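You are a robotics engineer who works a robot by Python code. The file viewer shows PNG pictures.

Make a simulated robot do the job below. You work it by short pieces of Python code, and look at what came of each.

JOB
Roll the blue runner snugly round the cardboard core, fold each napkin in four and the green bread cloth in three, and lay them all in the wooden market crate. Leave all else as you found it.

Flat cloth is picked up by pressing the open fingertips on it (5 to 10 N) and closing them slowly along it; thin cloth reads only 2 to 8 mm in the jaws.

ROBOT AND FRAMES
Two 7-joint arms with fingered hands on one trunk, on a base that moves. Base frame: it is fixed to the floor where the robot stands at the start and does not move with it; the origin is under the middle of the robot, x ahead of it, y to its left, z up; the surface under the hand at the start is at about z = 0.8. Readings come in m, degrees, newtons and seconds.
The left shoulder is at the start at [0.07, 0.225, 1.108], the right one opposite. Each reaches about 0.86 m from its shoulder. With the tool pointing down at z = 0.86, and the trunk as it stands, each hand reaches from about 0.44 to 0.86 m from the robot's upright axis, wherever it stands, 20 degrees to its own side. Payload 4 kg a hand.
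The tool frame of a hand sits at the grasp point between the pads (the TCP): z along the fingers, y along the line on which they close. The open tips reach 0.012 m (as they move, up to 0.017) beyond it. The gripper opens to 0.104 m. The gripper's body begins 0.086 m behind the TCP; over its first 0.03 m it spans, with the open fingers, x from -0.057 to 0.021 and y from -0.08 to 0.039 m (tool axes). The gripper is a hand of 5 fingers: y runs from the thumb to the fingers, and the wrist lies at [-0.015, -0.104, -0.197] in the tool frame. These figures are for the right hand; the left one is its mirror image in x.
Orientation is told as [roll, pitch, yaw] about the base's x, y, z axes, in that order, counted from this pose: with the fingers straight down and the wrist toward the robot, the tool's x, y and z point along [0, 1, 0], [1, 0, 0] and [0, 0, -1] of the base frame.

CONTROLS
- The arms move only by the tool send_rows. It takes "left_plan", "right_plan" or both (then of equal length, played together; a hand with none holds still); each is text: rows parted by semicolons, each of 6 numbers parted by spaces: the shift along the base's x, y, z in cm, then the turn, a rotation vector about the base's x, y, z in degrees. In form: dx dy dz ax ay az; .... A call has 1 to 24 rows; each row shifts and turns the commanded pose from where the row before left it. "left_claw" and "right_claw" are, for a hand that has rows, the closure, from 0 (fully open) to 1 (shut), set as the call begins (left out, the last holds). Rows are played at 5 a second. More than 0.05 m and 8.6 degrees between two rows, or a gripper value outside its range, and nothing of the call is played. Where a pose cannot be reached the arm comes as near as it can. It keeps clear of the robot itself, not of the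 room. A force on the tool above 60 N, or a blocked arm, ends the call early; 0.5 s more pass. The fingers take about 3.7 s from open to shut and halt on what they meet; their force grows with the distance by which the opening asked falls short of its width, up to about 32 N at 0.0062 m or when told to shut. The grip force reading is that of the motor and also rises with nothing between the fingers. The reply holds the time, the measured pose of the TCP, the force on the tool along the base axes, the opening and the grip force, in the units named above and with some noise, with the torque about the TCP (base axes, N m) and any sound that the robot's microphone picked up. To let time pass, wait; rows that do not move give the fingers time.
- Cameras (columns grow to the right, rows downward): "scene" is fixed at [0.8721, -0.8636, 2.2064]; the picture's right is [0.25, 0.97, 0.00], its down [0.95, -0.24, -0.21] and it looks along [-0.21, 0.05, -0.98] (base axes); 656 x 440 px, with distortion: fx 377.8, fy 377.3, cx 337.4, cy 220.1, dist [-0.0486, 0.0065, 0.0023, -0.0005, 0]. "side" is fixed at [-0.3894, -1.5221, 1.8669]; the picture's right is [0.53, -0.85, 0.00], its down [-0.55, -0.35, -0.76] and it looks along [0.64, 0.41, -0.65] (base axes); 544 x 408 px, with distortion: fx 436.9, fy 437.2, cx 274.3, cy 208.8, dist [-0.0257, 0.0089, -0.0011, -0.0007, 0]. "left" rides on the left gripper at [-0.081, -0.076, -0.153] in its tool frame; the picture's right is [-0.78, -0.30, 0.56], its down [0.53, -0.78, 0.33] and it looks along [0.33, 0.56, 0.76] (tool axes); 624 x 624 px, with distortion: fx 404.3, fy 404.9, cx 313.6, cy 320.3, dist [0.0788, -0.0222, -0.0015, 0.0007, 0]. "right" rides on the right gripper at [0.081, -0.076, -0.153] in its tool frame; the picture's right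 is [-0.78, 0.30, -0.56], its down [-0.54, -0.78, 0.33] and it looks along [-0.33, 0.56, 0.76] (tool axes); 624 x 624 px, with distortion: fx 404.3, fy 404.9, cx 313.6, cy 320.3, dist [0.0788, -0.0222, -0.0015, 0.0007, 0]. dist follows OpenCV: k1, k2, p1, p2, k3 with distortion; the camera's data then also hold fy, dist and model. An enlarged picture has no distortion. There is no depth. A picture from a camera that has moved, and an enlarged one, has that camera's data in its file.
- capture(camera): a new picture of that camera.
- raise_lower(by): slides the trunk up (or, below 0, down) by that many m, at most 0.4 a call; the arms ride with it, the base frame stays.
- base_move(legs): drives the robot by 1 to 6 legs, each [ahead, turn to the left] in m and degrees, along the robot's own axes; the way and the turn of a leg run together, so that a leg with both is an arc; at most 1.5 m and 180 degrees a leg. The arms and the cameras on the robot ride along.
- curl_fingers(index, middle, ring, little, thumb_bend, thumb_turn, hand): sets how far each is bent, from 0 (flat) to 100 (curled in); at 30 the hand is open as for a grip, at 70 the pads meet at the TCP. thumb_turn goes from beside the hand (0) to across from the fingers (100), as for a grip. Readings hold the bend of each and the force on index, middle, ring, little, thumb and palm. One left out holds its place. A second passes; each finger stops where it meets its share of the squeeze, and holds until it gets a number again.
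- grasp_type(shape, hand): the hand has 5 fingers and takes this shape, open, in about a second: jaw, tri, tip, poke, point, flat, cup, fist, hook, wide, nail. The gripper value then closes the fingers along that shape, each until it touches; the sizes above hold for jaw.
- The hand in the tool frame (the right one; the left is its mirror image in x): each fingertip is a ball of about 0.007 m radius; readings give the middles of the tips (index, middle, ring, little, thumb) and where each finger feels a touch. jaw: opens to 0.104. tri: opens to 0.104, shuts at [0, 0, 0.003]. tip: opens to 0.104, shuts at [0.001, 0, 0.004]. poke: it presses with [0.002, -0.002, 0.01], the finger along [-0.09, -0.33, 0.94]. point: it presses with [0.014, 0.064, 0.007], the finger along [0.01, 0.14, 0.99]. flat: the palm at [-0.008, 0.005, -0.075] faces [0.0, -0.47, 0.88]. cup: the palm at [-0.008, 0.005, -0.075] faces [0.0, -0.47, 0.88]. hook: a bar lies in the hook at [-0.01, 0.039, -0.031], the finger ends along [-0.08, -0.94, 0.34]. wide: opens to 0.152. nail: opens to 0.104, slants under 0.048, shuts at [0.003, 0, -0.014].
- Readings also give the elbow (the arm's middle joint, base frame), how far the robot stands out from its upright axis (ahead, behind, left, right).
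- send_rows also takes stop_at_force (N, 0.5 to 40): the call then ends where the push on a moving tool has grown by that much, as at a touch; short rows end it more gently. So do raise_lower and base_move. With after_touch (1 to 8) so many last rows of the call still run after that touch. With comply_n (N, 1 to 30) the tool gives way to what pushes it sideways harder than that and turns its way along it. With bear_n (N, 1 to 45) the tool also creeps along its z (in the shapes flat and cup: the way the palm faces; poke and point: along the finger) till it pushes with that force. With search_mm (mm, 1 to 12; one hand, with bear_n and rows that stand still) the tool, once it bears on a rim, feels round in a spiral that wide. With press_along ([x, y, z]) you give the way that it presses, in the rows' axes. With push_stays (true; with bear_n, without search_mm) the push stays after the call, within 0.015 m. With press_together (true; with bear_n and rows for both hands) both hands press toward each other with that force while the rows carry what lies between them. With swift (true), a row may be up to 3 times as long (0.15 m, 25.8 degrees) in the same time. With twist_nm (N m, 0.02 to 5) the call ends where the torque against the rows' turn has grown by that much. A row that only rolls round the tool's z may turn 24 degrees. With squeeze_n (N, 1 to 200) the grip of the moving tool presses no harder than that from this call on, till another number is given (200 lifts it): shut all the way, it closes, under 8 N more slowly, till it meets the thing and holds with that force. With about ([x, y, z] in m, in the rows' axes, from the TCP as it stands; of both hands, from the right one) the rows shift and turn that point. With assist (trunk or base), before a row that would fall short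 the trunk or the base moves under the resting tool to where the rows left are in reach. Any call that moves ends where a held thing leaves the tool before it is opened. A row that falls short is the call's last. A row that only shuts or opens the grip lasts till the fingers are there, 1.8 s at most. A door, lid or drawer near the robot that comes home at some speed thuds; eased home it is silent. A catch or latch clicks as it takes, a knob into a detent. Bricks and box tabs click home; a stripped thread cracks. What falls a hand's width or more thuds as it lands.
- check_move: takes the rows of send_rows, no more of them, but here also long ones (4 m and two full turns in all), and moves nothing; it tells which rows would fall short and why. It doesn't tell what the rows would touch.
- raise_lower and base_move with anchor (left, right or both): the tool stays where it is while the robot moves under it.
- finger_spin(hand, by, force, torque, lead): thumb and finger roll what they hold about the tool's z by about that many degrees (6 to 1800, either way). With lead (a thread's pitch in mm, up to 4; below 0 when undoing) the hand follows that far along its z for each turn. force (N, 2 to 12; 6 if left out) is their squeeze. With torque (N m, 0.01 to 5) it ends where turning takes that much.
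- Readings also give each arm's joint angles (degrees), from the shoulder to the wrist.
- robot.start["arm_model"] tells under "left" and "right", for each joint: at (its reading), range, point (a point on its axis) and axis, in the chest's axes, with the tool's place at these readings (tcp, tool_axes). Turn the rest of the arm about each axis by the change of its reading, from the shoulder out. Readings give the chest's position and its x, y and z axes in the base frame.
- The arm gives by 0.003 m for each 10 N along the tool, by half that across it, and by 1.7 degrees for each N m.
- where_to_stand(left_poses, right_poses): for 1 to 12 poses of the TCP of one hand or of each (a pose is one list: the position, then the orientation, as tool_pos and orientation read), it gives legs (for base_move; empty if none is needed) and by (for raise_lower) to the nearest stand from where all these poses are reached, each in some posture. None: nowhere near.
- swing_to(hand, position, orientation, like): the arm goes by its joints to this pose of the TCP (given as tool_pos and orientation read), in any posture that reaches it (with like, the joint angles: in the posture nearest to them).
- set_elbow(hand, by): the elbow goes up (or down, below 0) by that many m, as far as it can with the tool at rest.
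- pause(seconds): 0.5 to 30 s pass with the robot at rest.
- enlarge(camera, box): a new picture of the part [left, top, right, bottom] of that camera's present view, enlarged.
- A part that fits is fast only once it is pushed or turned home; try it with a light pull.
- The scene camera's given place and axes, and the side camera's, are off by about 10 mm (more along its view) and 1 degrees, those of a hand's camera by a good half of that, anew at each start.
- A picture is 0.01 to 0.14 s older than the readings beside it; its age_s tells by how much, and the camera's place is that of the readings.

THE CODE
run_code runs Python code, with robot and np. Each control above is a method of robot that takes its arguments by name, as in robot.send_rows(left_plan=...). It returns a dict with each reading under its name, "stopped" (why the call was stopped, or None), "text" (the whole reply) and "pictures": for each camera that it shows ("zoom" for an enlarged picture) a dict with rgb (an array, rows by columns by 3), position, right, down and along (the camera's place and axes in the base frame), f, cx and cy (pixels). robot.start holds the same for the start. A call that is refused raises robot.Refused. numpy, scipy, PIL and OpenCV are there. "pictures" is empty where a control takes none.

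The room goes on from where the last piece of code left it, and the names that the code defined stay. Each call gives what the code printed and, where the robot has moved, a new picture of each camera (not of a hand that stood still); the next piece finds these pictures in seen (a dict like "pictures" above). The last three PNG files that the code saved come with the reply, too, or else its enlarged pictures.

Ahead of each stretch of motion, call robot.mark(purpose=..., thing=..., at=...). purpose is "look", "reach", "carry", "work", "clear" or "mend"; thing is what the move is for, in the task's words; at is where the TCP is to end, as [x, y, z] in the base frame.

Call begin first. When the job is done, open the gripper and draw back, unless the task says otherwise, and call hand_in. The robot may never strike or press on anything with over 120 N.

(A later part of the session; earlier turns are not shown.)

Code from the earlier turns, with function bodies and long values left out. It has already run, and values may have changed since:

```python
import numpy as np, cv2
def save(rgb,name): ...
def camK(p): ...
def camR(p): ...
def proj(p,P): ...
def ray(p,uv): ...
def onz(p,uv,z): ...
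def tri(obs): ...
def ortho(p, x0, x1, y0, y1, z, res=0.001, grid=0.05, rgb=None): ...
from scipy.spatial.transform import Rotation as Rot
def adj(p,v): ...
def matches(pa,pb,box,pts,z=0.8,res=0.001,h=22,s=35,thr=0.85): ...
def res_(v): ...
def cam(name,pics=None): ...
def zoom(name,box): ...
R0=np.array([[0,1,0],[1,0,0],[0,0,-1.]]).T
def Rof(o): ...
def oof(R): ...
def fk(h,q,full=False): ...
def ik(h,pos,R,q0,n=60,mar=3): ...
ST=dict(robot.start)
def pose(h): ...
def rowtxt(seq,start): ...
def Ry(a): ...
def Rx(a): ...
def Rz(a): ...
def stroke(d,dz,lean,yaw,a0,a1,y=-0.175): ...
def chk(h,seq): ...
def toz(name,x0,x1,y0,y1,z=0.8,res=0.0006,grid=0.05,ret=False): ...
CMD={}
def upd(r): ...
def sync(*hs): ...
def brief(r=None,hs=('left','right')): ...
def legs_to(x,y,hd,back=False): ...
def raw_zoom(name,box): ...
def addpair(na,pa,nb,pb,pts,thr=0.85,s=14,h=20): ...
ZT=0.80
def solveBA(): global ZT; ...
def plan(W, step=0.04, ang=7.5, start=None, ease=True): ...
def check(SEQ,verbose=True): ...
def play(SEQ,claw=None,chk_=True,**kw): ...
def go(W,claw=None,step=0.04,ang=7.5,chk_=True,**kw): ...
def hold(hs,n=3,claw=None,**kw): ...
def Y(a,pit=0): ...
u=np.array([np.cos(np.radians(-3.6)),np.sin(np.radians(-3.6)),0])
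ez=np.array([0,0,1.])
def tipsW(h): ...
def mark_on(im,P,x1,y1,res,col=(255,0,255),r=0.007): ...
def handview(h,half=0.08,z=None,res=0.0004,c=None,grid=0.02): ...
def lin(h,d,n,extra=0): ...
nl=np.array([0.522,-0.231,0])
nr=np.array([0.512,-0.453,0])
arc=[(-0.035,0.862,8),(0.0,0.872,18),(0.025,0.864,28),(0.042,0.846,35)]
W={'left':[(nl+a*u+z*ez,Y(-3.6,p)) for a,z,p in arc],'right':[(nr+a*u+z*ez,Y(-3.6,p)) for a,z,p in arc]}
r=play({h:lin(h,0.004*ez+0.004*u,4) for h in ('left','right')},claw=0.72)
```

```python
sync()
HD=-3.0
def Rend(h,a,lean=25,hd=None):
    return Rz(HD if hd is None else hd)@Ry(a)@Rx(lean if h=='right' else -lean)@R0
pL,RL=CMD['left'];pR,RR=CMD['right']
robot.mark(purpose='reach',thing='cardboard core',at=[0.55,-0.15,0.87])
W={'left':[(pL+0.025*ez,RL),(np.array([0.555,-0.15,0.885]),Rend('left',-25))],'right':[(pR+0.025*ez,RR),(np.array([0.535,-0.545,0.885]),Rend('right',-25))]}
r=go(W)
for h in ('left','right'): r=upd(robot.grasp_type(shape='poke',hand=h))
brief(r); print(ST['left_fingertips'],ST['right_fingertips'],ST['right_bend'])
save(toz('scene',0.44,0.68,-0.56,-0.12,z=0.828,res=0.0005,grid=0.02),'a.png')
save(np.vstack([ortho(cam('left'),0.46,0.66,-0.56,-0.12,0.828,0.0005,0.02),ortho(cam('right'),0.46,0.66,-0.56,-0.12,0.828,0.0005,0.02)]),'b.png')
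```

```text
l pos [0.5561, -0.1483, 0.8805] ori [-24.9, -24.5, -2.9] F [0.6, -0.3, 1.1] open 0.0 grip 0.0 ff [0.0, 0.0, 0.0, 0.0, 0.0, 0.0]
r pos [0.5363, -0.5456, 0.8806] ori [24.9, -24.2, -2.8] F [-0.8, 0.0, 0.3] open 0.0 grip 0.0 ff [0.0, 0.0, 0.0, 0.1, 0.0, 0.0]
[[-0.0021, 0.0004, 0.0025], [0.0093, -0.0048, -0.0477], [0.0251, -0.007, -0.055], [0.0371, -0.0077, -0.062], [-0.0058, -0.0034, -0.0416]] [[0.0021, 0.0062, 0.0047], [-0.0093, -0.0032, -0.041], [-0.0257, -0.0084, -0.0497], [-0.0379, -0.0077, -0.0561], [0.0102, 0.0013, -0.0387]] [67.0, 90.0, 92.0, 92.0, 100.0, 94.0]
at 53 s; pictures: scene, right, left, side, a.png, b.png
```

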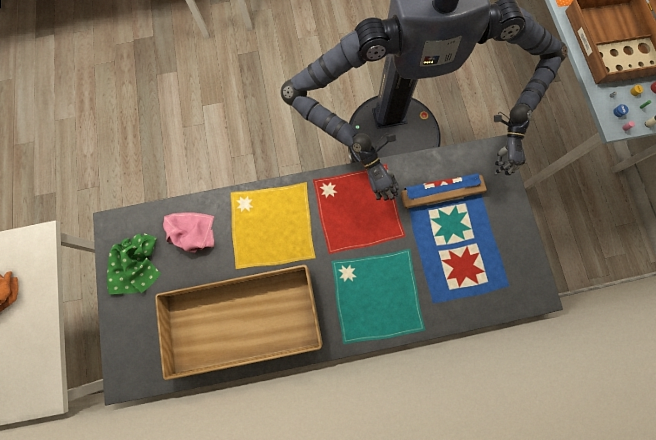

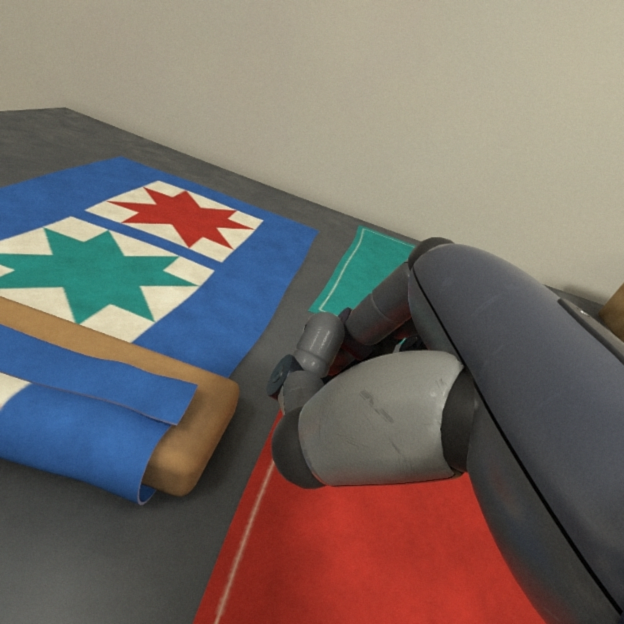

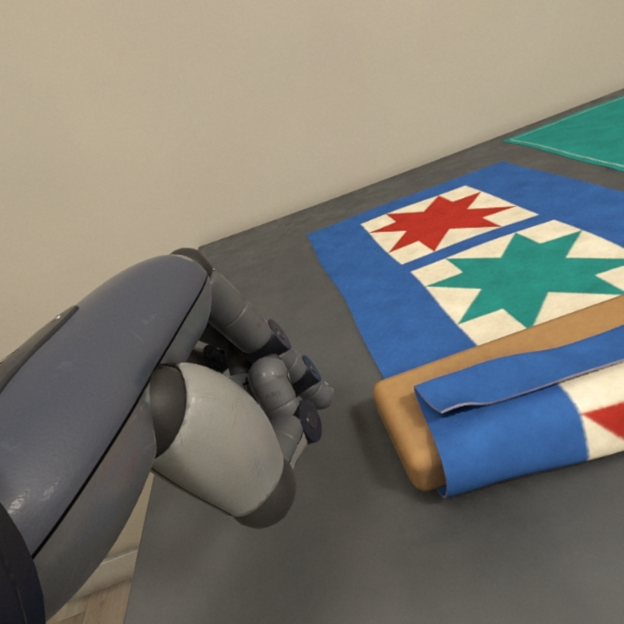

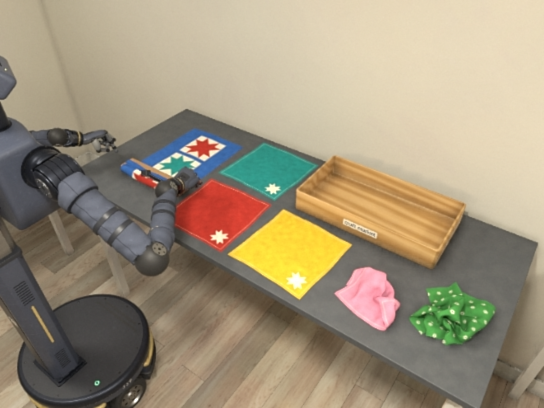

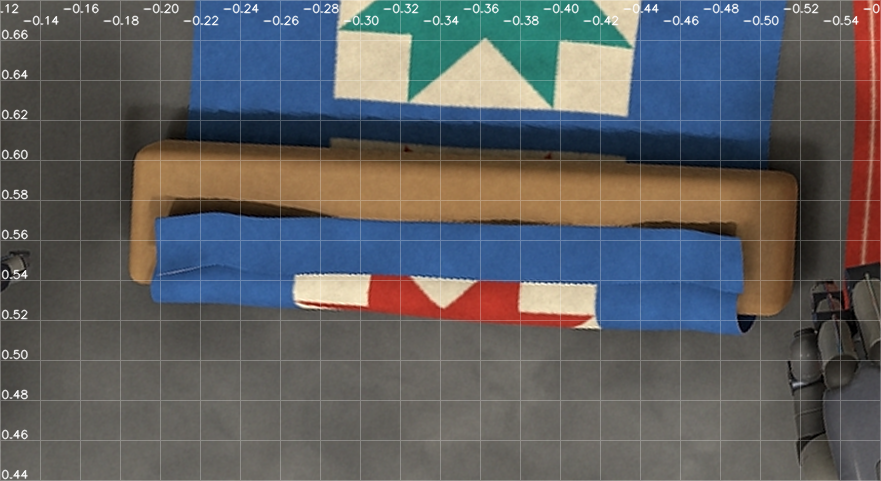

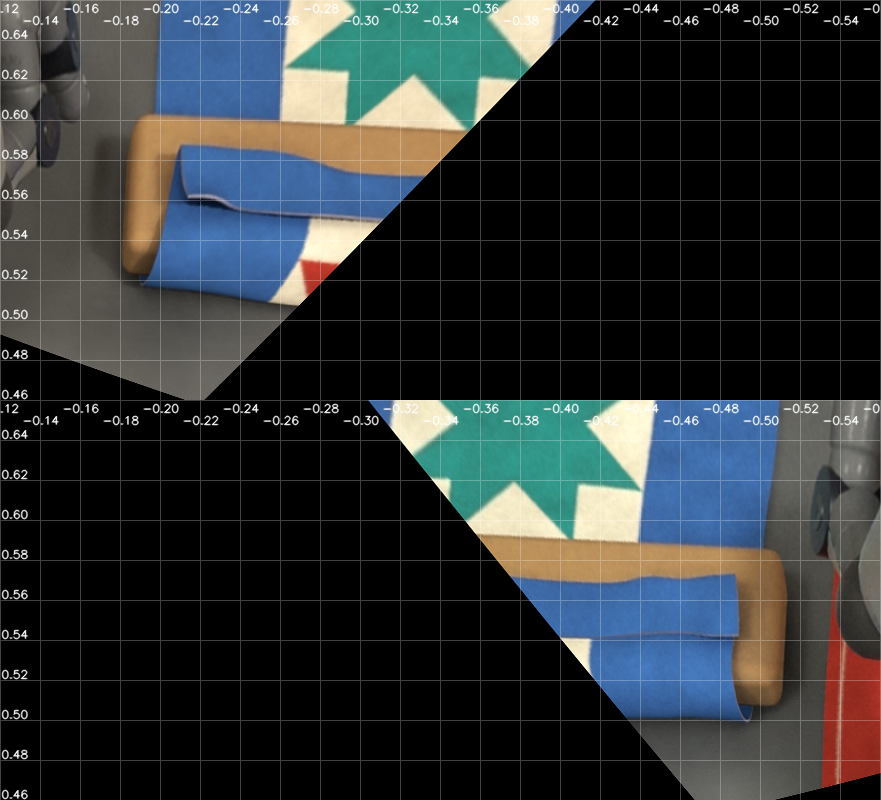

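```python
sync()
HD=-2.8
u=np.array([np.cos(np.radians(HD)),np.sin(np.radians(HD)),0]); w=np.array([-u[1],u[0],0])
TIP={'left':np.array([-0.002,0.0004,0.0027]),'right':np.array([0.002,0.0004,0.0027])}
SG={'left':1,'right':-1}
def endpose(h,mid,half,a,lean=25):
    R=Rend(h,a,lean); return (mid+SG[h]*half*w-R@TIP[h],R)
mid=np.array([0.546,-0.348,0.816])
robot.mark(purpose='reach',thing='cardboard core',at=list(endpose('right',mid,0.171,-35)[0]))
W={h:[endpose(h,mid+0.015*ez,0.185,-35),endpose(h,mid,0.176,-35)] for h in SG}
r=go(W,step=0.02); brief(r); print(ST['left_fingertips'],ST['right_fingertips'],ST['right_bend'],ST['left_bend'])
```

```text
l pos [0.5539, -0.1698, 0.8174] ori [-24.8, -34.8, -3.1] F [0.5, -1.0, 1.3] open 0.0 grip 0.0 ff [0.0, 0.0, 0.0, 0.1, 0.1, 0.1]
r pos [0.5359, -0.5265, 0.8165] ori [25.0, -35.1, -2.7] F [-0.5, 0.0, 1.9] open 0.0 grip 0.2 ff [0.0, 0.1, 0.0, 0.0, 0.1, 0.0]
   left joints allow a turn about the tool's z of : [280.0, -90.0]
   right joints allow a turn about the tool's z of : [30.0, -90.0]
[[-0.0021, 0.0004, 0.0025], [0.0093, -0.0048, -0.0477], [0.0251, -0.007, -0.055], [0.0371, -0.0077, -0.062], [-0.0058, -0.0034, -0.0416]] [[0.0034, 0.001, 0.0035], [-0.0099, -0.0043, -0.0471], [-0.0248, -0.0079, -0.0542], [-0.0368, -0.0089, -0.0608], [0.006, -0.0032, -0.0409]] [71.0, 93.0, 95.0, 96.0, 100.0, 100.0] [71.0, 93.0, 95.0, 96.0, 100.0, 100.0]
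at 54 s; pictures: scene, right, left, side
```

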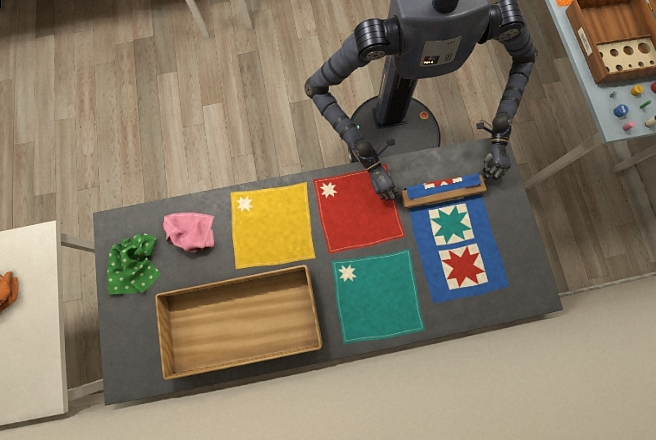

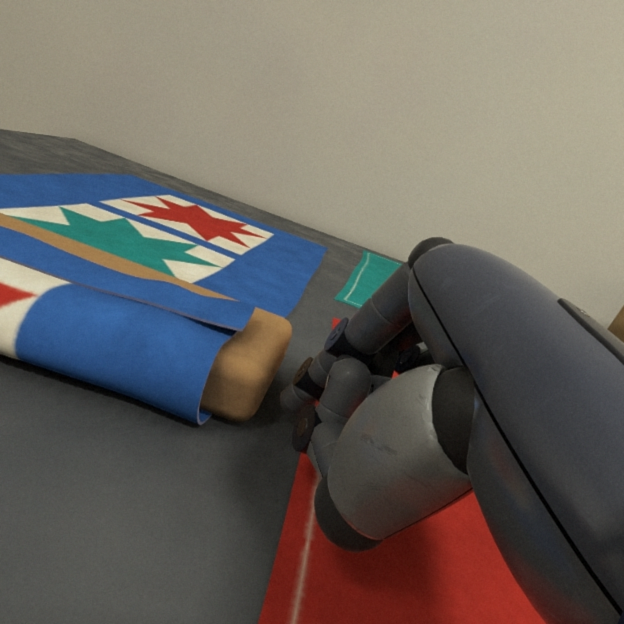

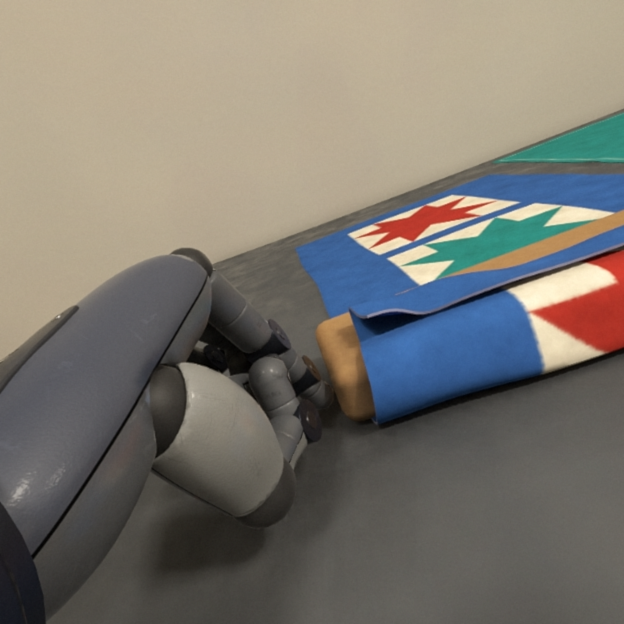

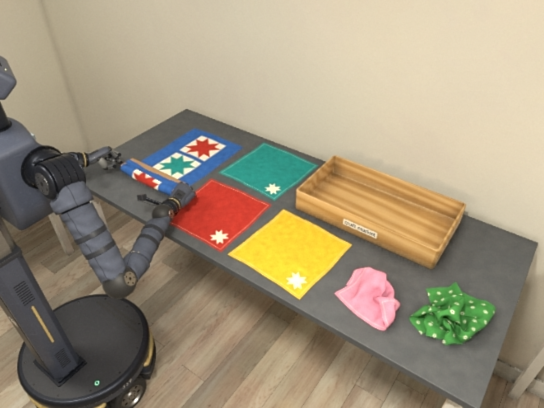

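```python
def drawbox(p,c,L=0.326,Wd=0.068,T=0.029,th=0,im=None,col=(255,0,255),hd=None):
    im=np.ascontiguousarray(p['rgb']).copy() if im is None else im
    R=Rz(HD if hd is None else hd)@Ry(th)
    V=np.array([[a*Wd/2,b*L/2,d*T/2] for a in(-1,1) for b in(-1,1) for d in(-1,1)])@R.T+c
    for i in range(8):
        for j in range(i+1,8):
            if bin(i^j).count('1')==1:
                uv=proj(p,np.linspace(V[i],V[j],20))
                uv=uv[uv[:,0]>-5e3]
                if len(uv)>1: cv2.polylines(im,[np.round(uv).astype(np.int32)],False,col,1,cv2.LINE_AA)
    return im
def endviews(c,th=0):
    out=[]
    for h,b in (('left',[250,270,450,470]),('right',[170,270,370,470])):
        q=zoom(h,b); im=drawbox(q,c,th=th)
        uv=proj(q,tipsW(h)[0])[0]; cv2.circle(im,(int(uv[0]),int(uv[1])),5,(255,255,0),2); out.append(im)
    return np.hstack(out)
cc=np.array([0.564,-0.349,0.8145])
save(endviews(cc),'a.png')
r=go({h:[endpose(h,mid,0.170,-35)] for h in SG},step=0.002); brief(r)
```

```text
l pos [0.5533, -0.1749, 0.8172] ori [-24.7, -34.8, -3.1] F [0.9, 1.7, 0.2] open 0.0 grip 0.0 ff [1.5, 0.1, 0.1, 0.1, 0.1, 0.0]
r pos [0.5368, -0.5213, 0.8172] ori [25.0, -35.1, -2.7] F [-0.2, -1.7, 2.0] open 0.0 grip 0.0 ff [0.9, 0.0, 0.1, 0.0, 0.1, 0.0]
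   left_touch : [[-0.0073, 0.0023, 0.0069], None, None, None, None]
   right_touch : [[0.0081, 0.0, 0.0048], None, None, None, None]
   left joints allow a turn about the tool's z of : [290.0, -90.0]
   right joints allow a turn about the tool's z of : [20.0, -90.0]
at 56 s; pictures: scene, right, left, side, a.png
```

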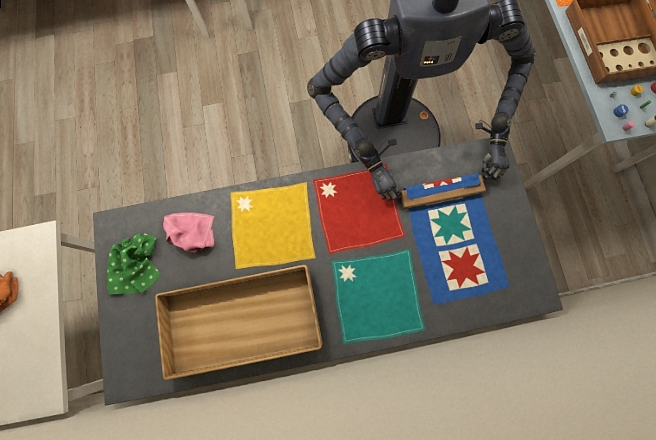

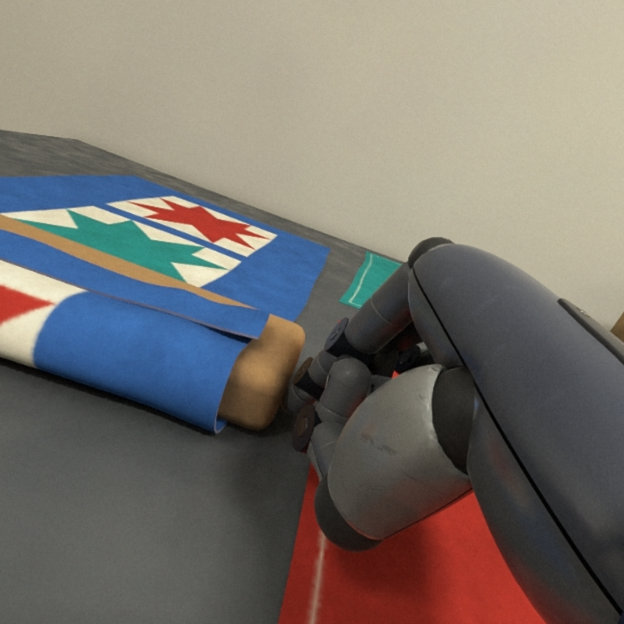

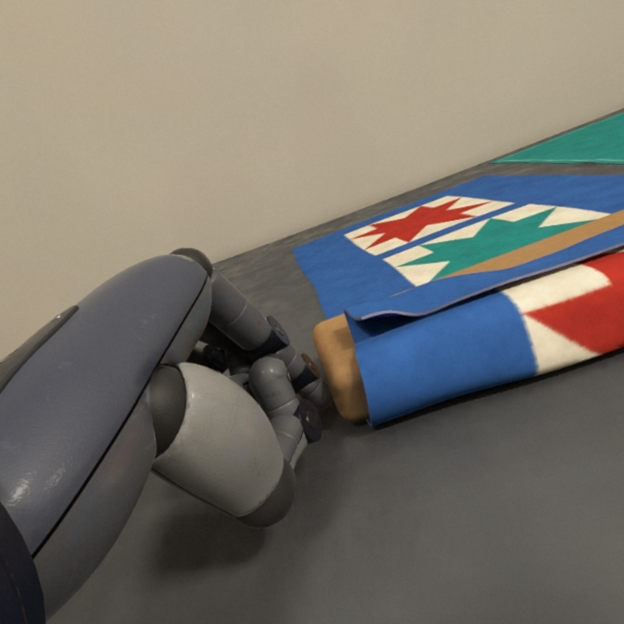

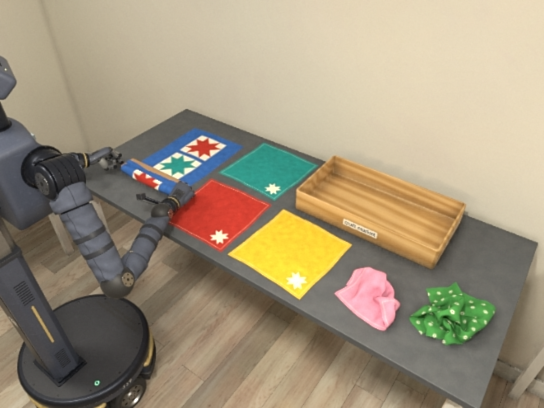

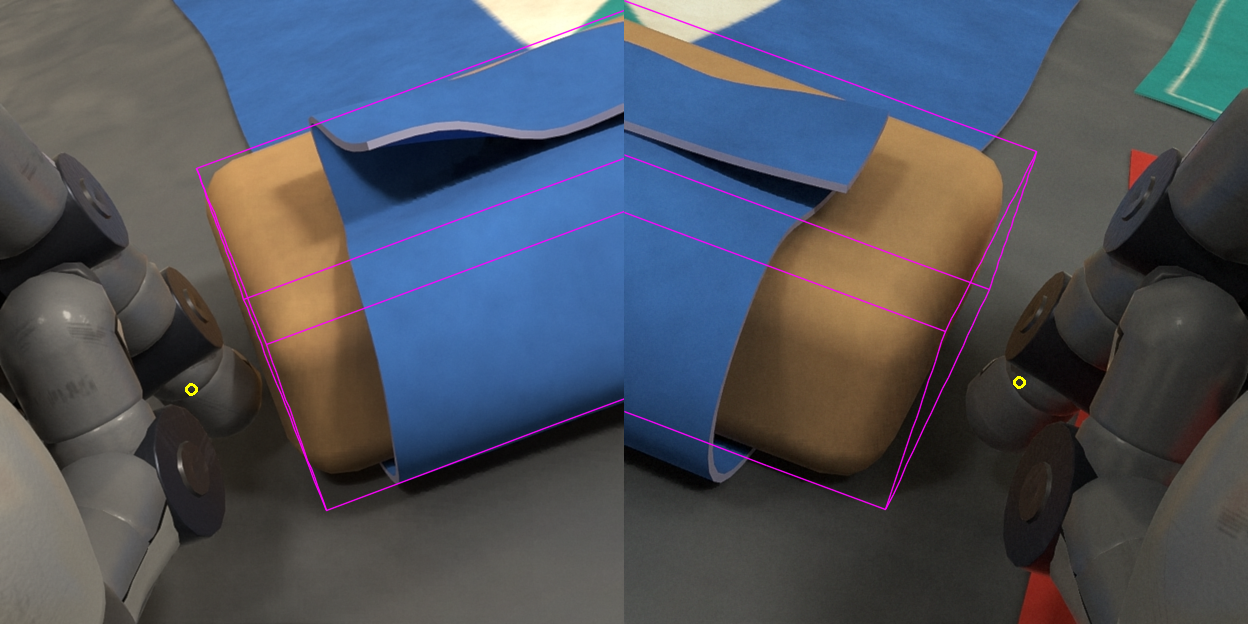

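```python
def tinfo():
    for h in SG:
        p,R=pose(h); t=ST.get(h+'_touch',[None])[0]
        print(h,'f',ST[h+'_finger forces'],'tip',ST[h+'_fingertips'][0],'touchW',None if t is None else np.round(p+R@np.array(t),4))
r=go({h:[endpose(h,mid,0.165,-35)] for h in SG},step=0.002); brief(r); tinfo()
```

```text
l pos [0.5538, -0.1765, 0.8174] ori [-24.3, -34.8, -2.9] F [1.7, 10.7, 0.7] open 0.0 grip 0.1 ff [10.5, 0.0, 0.1, 0.1, 0.1, 0.0]
r pos [0.537, -0.52, 0.817] ori [24.7, -35.1, -2.8] F [-0.5, -11.5, 1.4] open 0.0 grip 0.2 ff [10.4, 0.0, 0.0, 0.1, 0.1, 0.0]
   left_touch : [[-0.0053, 0.002, 0.0103], None, None, None, None]
   right_touch : [[0.005, 0.0048, 0.0104], None, None, None, None]
   left joints allow a turn about the tool's z of : [290.0, -80.0]
   right joints allow a turn about the tool's z of : [20.0, -90.0]
left f [10.5, 0.0, 0.1, 0.1, 0.1, 0.0] tip [-0.0016, -0.0002, 0.0029] touchW [ 0.5591 -0.1858  0.8126]
right f [10.4, 0.0, 0.0, 0.1, 0.1, 0.0] tip [0.0019, 0.0017, 0.0044] touchW [ 0.5456 -0.5115  0.8137]
at 57 s; pictures: scene, side
```

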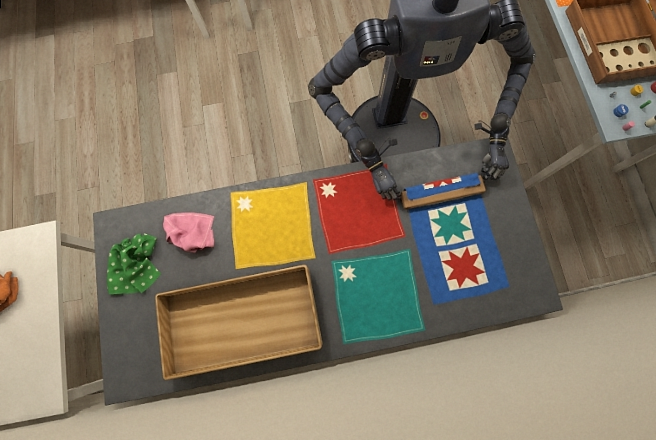

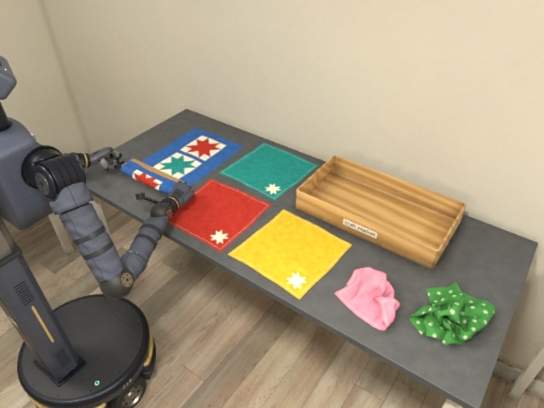

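```python
Wc,Tc=0.068,0.029
def rollT(th,n_out=0.0,r=0.003):
    # displacement of the centre (along u, up) when rolling by th degrees; n_out = thickness of the wrap
    a,b=Wc/2-r,Tc/2-r; t=np.radians(th); re=r+n_out
    if th<=90: x=a-a*np.cos(t)+b*np.sin(t); z=a*np.sin(t)+b*np.cos(t)-b
    else:
        s=t-np.pi/2; x=a+b+b-b*np.cos(s)+a*np.sin(s); z=b*np.sin(s)+a*np.cos(s)-b
    return x+re*t,z
CP={'left':np.array([-0.005,0.003,0.0103]),'right':np.array([0.005,0.003,0.0103])}
def rollpose(h,c0,base,th,back=0,dz=0,n_out=0,dw=0):
    p,R=base[h]; x,z=rollT(th,n_out); Q=Rot.from_rotvec(np.radians(th)*w).as_matrix()
    return (c0+(x-back)*u+(z+dz)*ez+Q@(p-c0)+SG[h]*dw*w,Q@R)
c0=np.array([0.564,-0.349,0.8145]); base={h:endpose(h,mid,0.1665,-35) for h in SG}
robot.mark(purpose='work',thing='blue runner round the cardboard core',at=list(rollpose('right',c0,base,100,0.09)[0]))
S={h:[rollpose(h,c0,base,0,b,-0.001) for b in (0,0.005,0.018,0.036,0.054,0.072,0.085,0.09)] for h in SG}
S2_={h:[rollpose(h,c0,base,t,0.09,0) for t in np.arange(5,116,5)] for h in SG}
print(check({h:S[h][-1:]+S2_[h] for h in SG}))
r=play(S); brief(r); tinfo()
r=play({h:S2_[h][:10] for h in SG}); brief(r); tinfo()
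x_,z_=rollT(50); save(endviews(c0+(x_-0.09)*u+z_*ez,50),'a.png')
```

```text
True
l pos [0.4642, -0.1722, 0.8174] ori [-24.5, -34.9, -3.1] F [0.5, 6.8, 3.5] open 0.0 grip 0.0 ff [8.7, 0.0, 0.1, 0.0, 0.1, 0.0]
r pos [0.4474, -0.5158, 0.8164] ori [24.8, -35.2, -2.8] F [0.5, -9.9, 1.9] open 0.0 grip 0.1 ff [9.1, 0.1, 0.0, 0.1, 0.0, 0.1]
   left_touch : [[-0.0072, -0.0081, 0.0072], None, None, None, None]
   right_touch : [[0.0054, 0.0052, 0.0099], None, None, None, None]
   left joints allow a turn about the tool's z of : [270.0, -70.0]
   right joints allow a turn about the tool's z of : [30.0, -60.0]
left f [8.7, 0.0, 0.1, 0.0, 0.1, 0.0] tip [-0.004, -0.0095, -0.0007] touchW [ 0.4591 -0.1815  0.8098]
right f [9.1, 0.1, 0.0, 0.1, 0.0, 0.1] tip [0.0021, 0.0037, 0.0033] touchW [ 0.456  -0.5072  0.8139]
l pos [0.496, -0.1731, 0.8501] ori [-24.7, 14.9, -2.7] F [0.4, 9.0, -1.9] open 0.0 grip 0.1 ff [8.7, 0.0, 0.0, 0.0, 0.0, 0.0]
r pos [0.4788, -0.5176, 0.8509] ori [24.8, 14.9, -2.9] F [-0.4, -8.6, 0.0] open 0.0 grip 0.1 ff [8.5, 0.0, 0.0, 0.0, 0.0, 0.1]
   left_touch : [[-0.0058, -0.0052, 0.0084], None, None, None, None]
   right_touch : [[0.0048, 0.0053, 0.01], None, None, None, None]
   left joints allow a turn about the tool's z of : [220.0, -110.0]
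   right joints allow a turn about the tool's z of : [320.0, -30.0]
left f [8.7, 0.0, 0.0, 0.0, 0.0, 0.0] tip [-0.0028, -0.0056, -0.0003] touchW [ 0.4892 -0.1816  0.8464]
right f [8.5, 0.0, 0.0, 0.0, 0.0, 0.1] tip [0.0014, 0.0012, 0.0041] touchW [ 0.4825 -0.5092  0.8427]
at 62 s; pictures: scene, right, left, side, a.png
```

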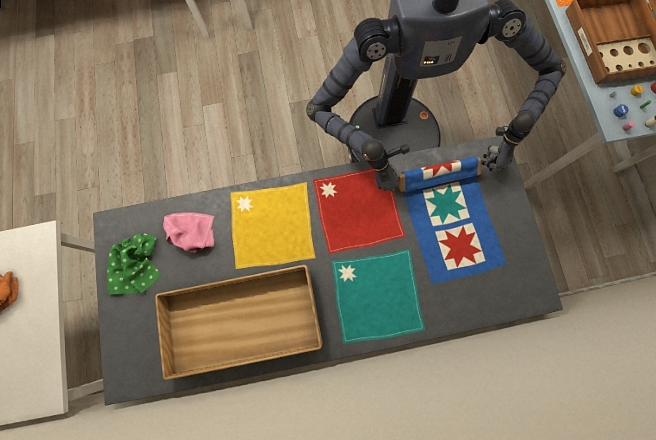

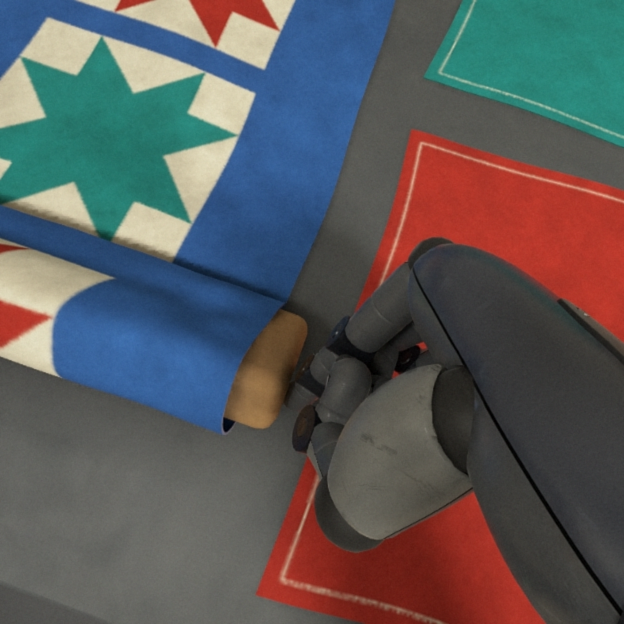

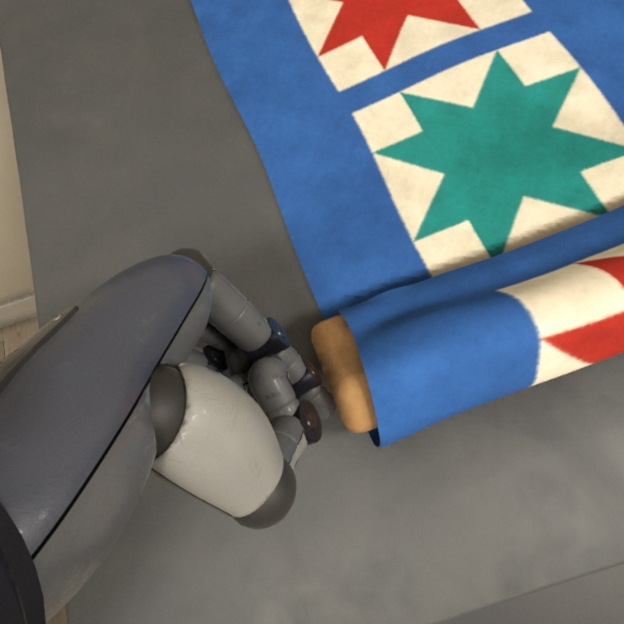

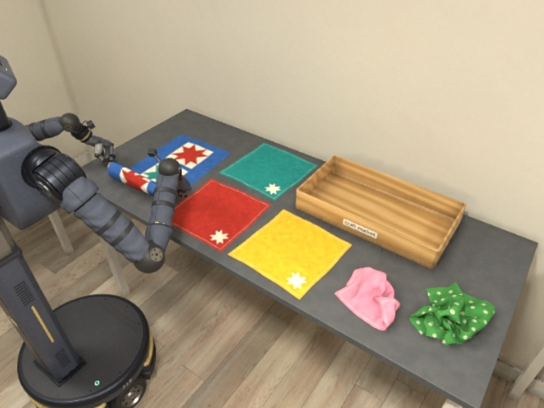

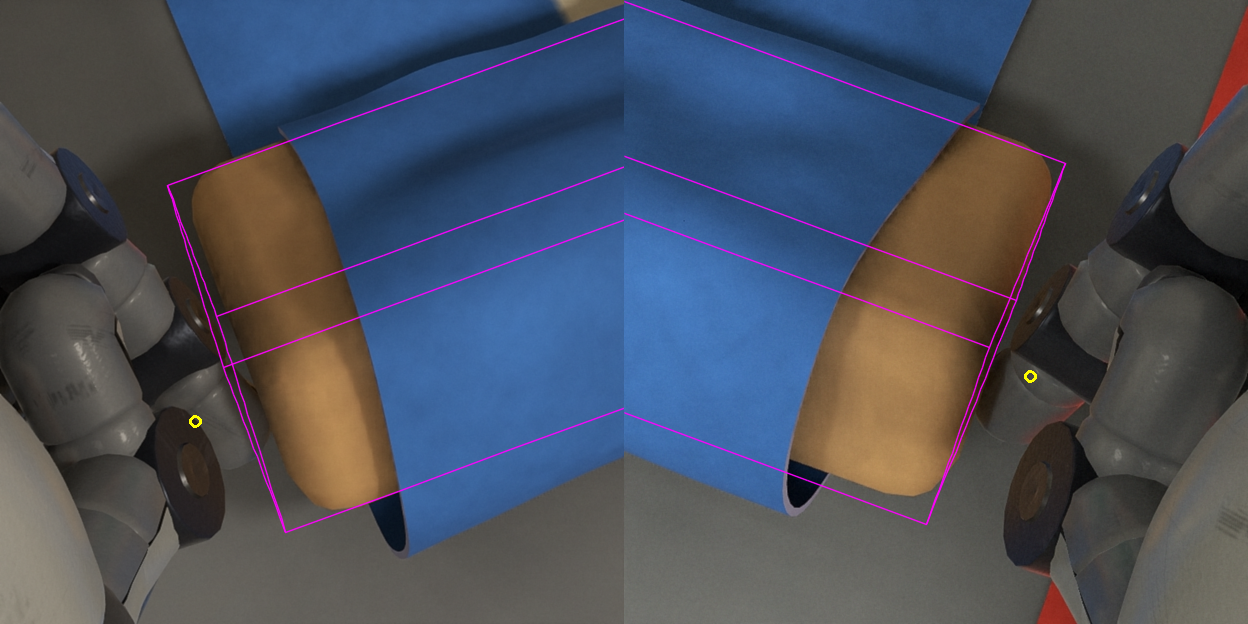

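```python
r=play({h:S2_[h][10:] for h in SG}); brief(r); tinfo()
x_,z_=rollT(115); save(endviews(c0+(x_-0.09)*u+z_*ez,115),'a.png')
save(toz('scene',0.40,0.94,-0.56,-0.12,z=0.80,res=0.0007,grid=0.02),'b.png')
```

```text
l pos [0.5565, -0.1748, 0.8517] ori [-24.3, 80.2, -2.3] F [3.2, 15.2, -0.9] open 0.0 grip 0.1 ff [10.6, 0.1, 0.0, 0.0, 0.0, 0.0]
r pos [0.5396, -0.5203, 0.8532] ori [24.4, 80.1, -3.3] F [0.6, -8.1, 4.7] open 0.0 grip 0.0 ff [9.7, 0.0, 0.0, 0.0, 0.0, 0.0]
   left_touch : [[-0.0068, -0.0071, 0.0069], None, None, None, None]
   right_touch : [[0.0054, 0.0034, 0.0095], None, None, None, None]
   left joints allow a turn about the tool's z of : [70.0, -20.0]
   right joints allow a turn about the tool's z of : [20.0, -30.0]
left f [10.6, 0.1, 0.0, 0.0, 0.0, 0.0] tip [-0.0048, -0.0076, -0.0006] touchW [ 0.5515 -0.1836  0.8581]
right f [9.7, 0.0, 0.0, 0.0, 0.0, 0.0] tip [0.0022, 0.0015, 0.0028] touchW [ 0.5344 -0.5111  0.8487]
at 66 s; pictures: scene, right, left, side, a.png, b.png
```

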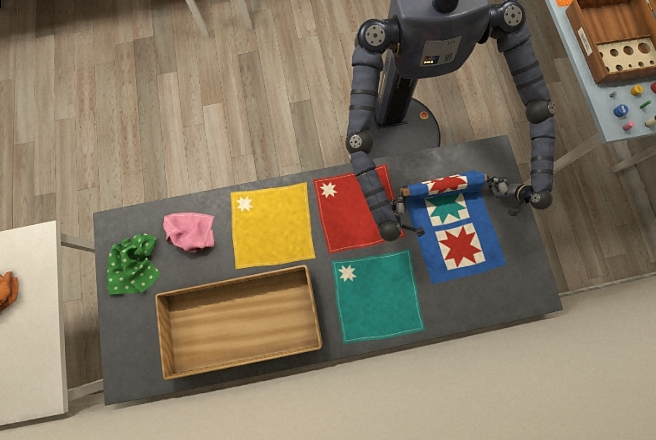

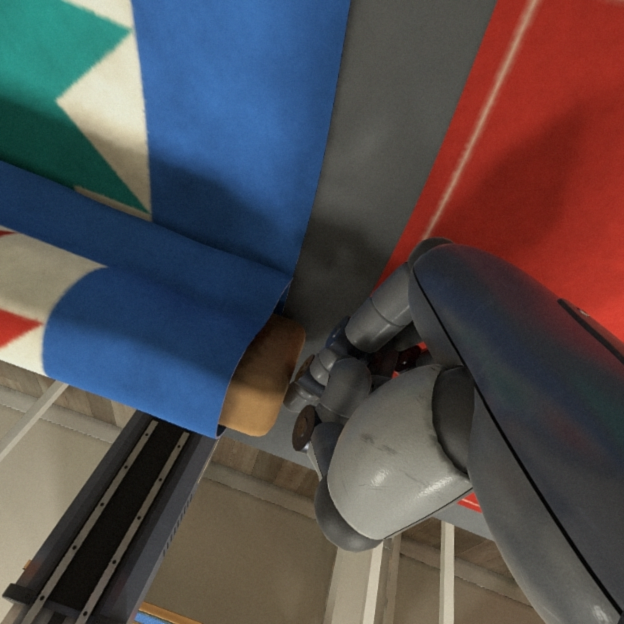

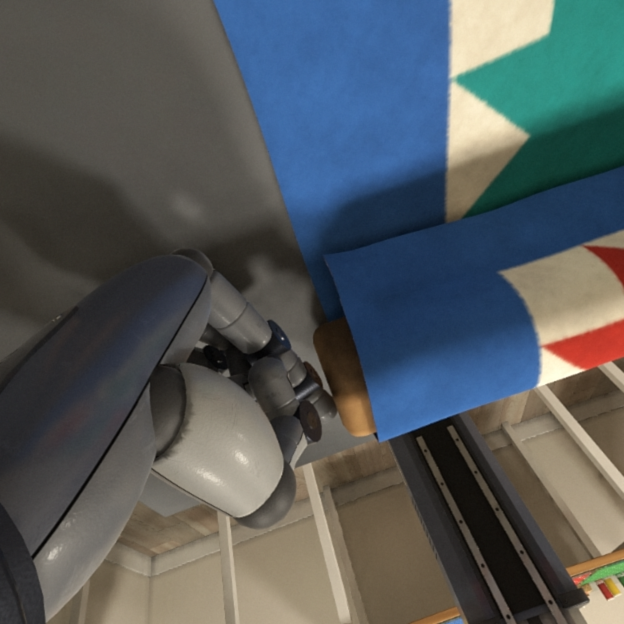

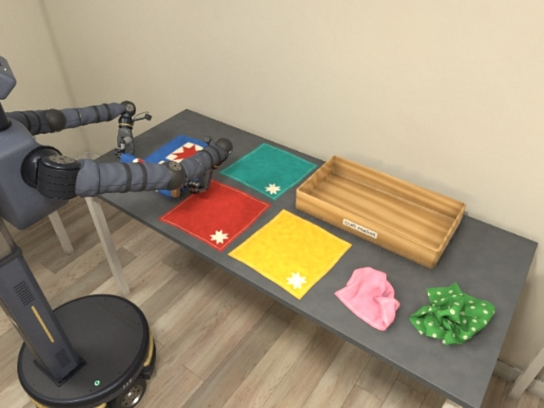

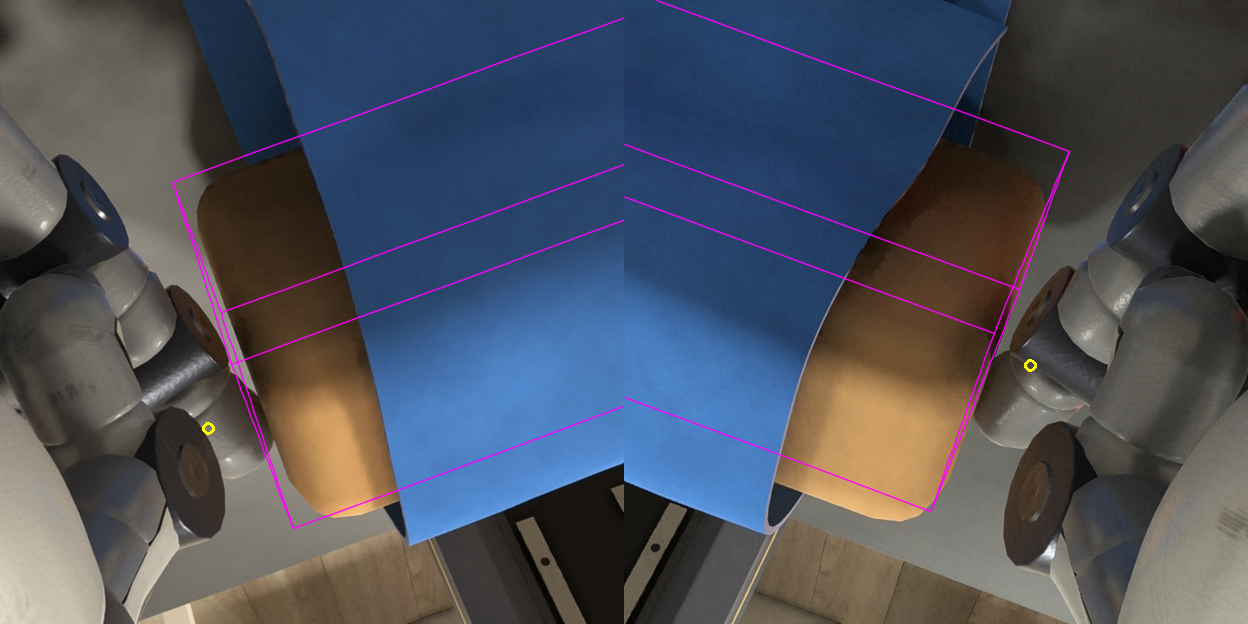

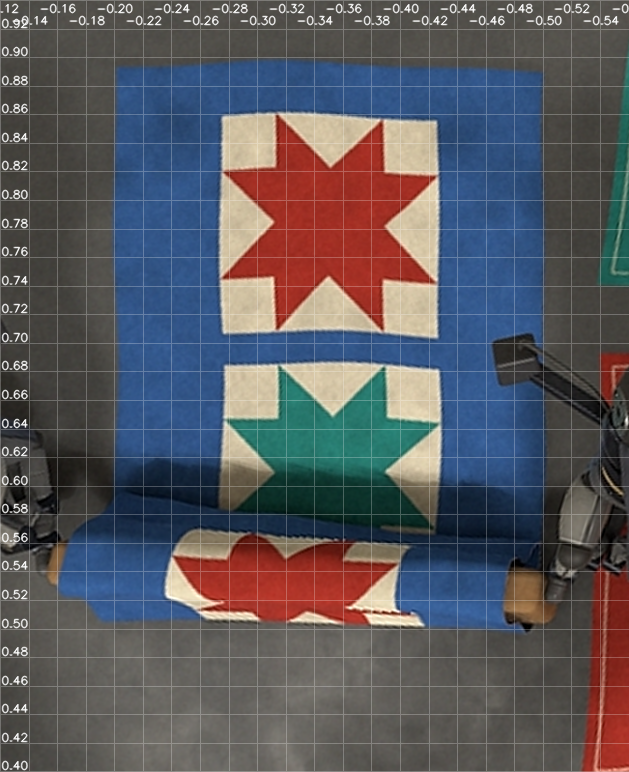

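```python
robot.mark(purpose='mend',thing='blue runner round the cardboard core',at=list(rollpose('right',c0,base,90,0.08,0.025)[0]))
S={h:[rollpose(h,c0,base,t,b,dz) for t,b,dz in [(112,0.089,0.004),(107,0.087,0.010),(101,0.084,0.016),(95,0.081,0.022),(91,0.079,0.026),(90,0.078,0.027)]] for h in SG}
r=play(S); brief(r); tinfo()
def endviews2(c,th=0):
    out=[]
    for h,b in (('left',[250,170,550,470]),('right',[70,170,370,470])):
        q=zoom(h,b); im=drawbox(q,c,th=th); out.append(im)
    return np.hstack(out)
x_,z_=rollT(90); save(endviews2(c0+(x_-0.078)*u+(z_+0.027)*ez,90),'a.png')
save(zoom('scene',[385,150,505,230])['rgb'],'b.png')
```

```text
l pos [0.5451, -0.1748, 0.8799] ori [-24.9, 55.1, -2.9] F [2.3, 12.8, -2.1] open 0.0 grip 0.1 ff [10.0, 0.1, 0.1, 0.0, 0.0, 0.1]
r pos [0.5276, -0.52, 0.8788] ori [24.2, 54.9, -3.4] F [0.5, -9.4, -0.4] open 0.0 grip 0.0 ff [9.9, 0.1, 0.1, 0.0, 0.0, 0.1]
   left_touch : [[-0.0059, -0.0051, 0.0071], None, None, None, None]
   right_touch : [[0.0049, 0.0036, 0.0102], None, None, None, None]
   left joints allow a turn about the tool's z of : [110.0, -80.0]
   right joints allow a turn about the tool's z of : [80.0, -40.0]
left f [10.0, 0.1, 0.1, 0.0, 0.0, 0.1] tip [-0.0038, -0.0057, -0.0009] touchW [ 0.5385 -0.1828  0.8818]
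right f [9.9, 0.1, 0.1, 0.0, 0.0, 0.1] tip [0.0008, 0.0019, 0.0031] touchW [ 0.5242 -0.5111  0.8717]
at 68 s; pictures: scene, right, left, side, a.png, b.png
```

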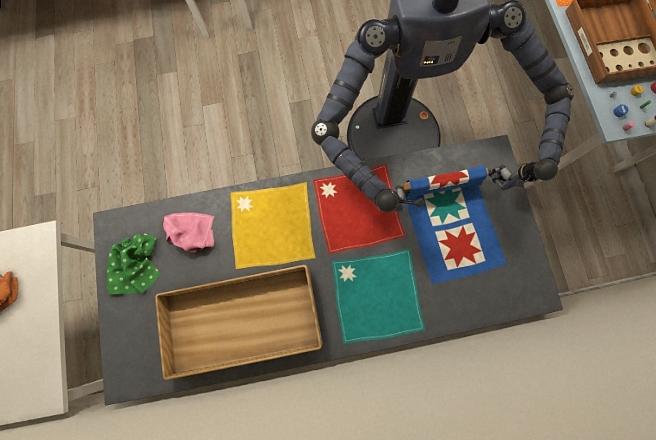

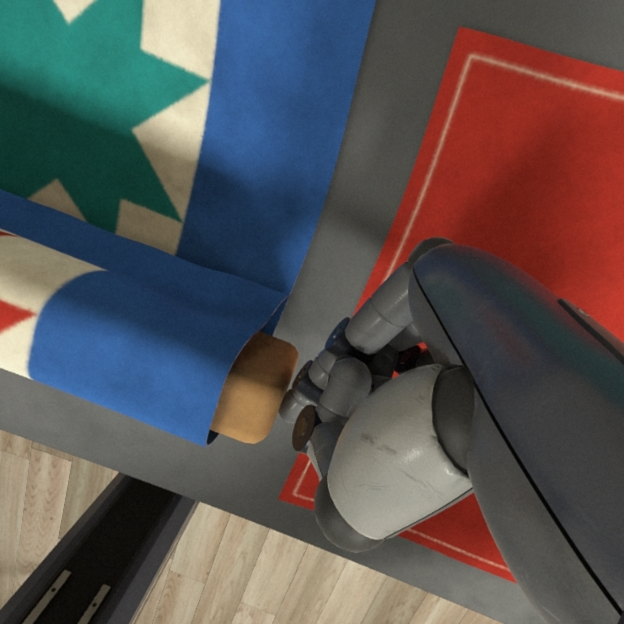

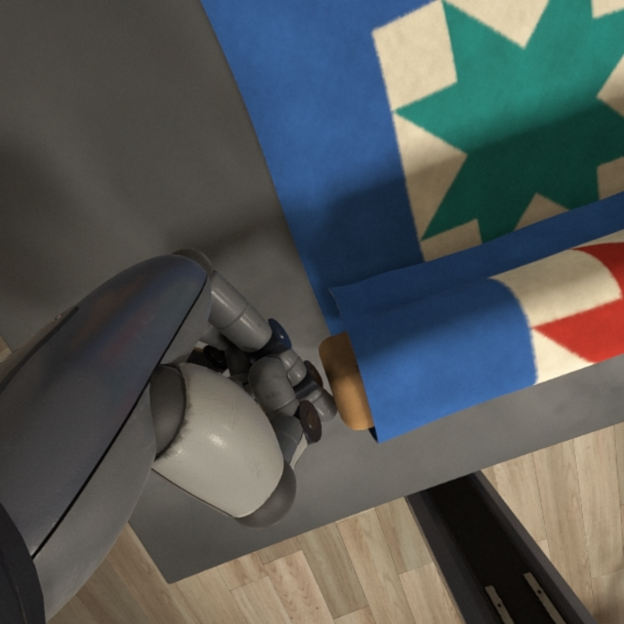

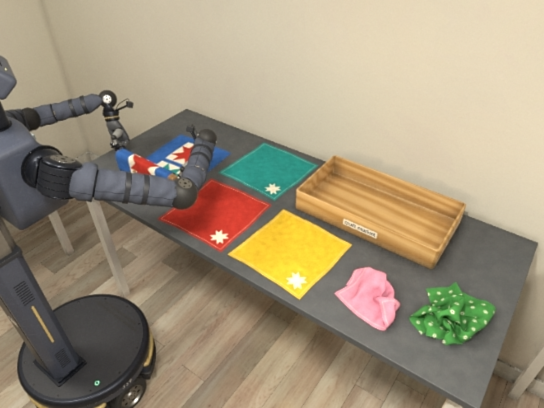

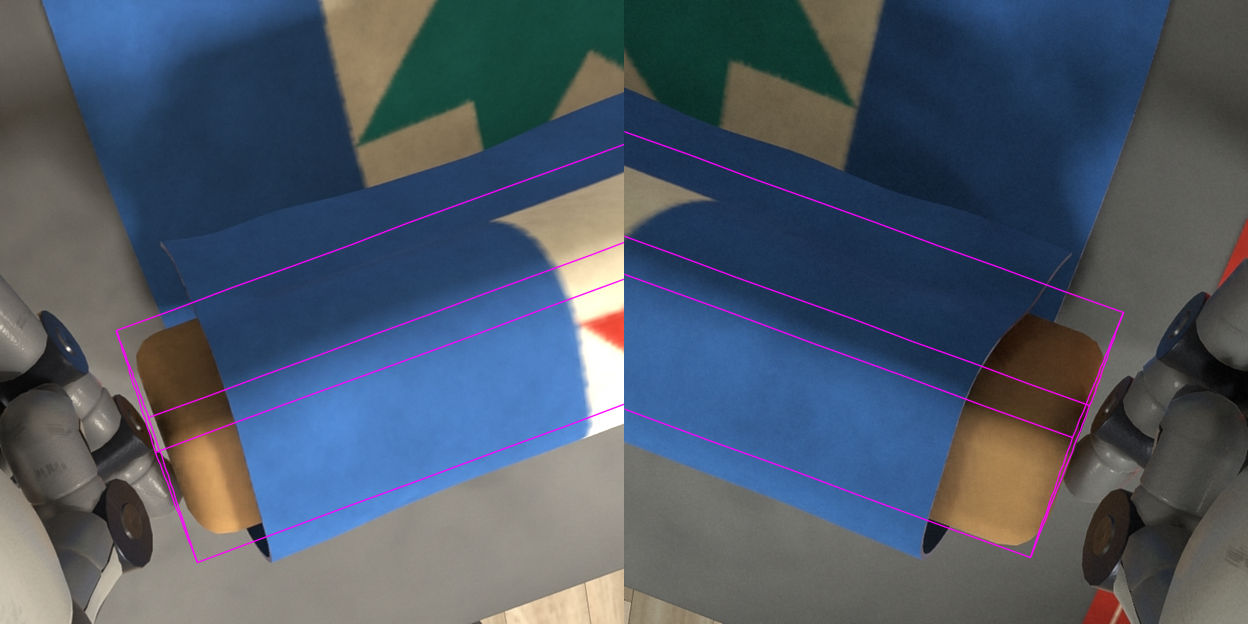

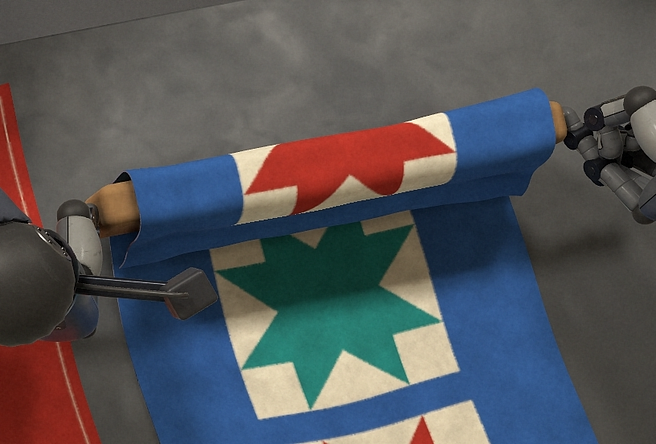

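```python
zq=zoom('scene',[385,150,505,230])
print(tri([(cam('left'),(329,287)),(zq,(527,197))]))
print(tri([(cam('right'),(288,293)),(zq,(125,265))]))
print(c0+(x_-0.078)*u+(z_+0.027)*ez)
save(zoom('side',[105,130,215,210])['rgb'],'a.png')
```

```text
(array([ 0.5819172 , -0.20692211,  0.84602137]), [0.0023207454190120012, 0.0023207454190120255])
(array([ 0.55969757, -0.49787573,  0.85105253]), [0.000700916161121459, 0.000700916161121511])
[ 0.53324915 -0.34749603  0.861     ]
at 70 s; pictures: a.png
```

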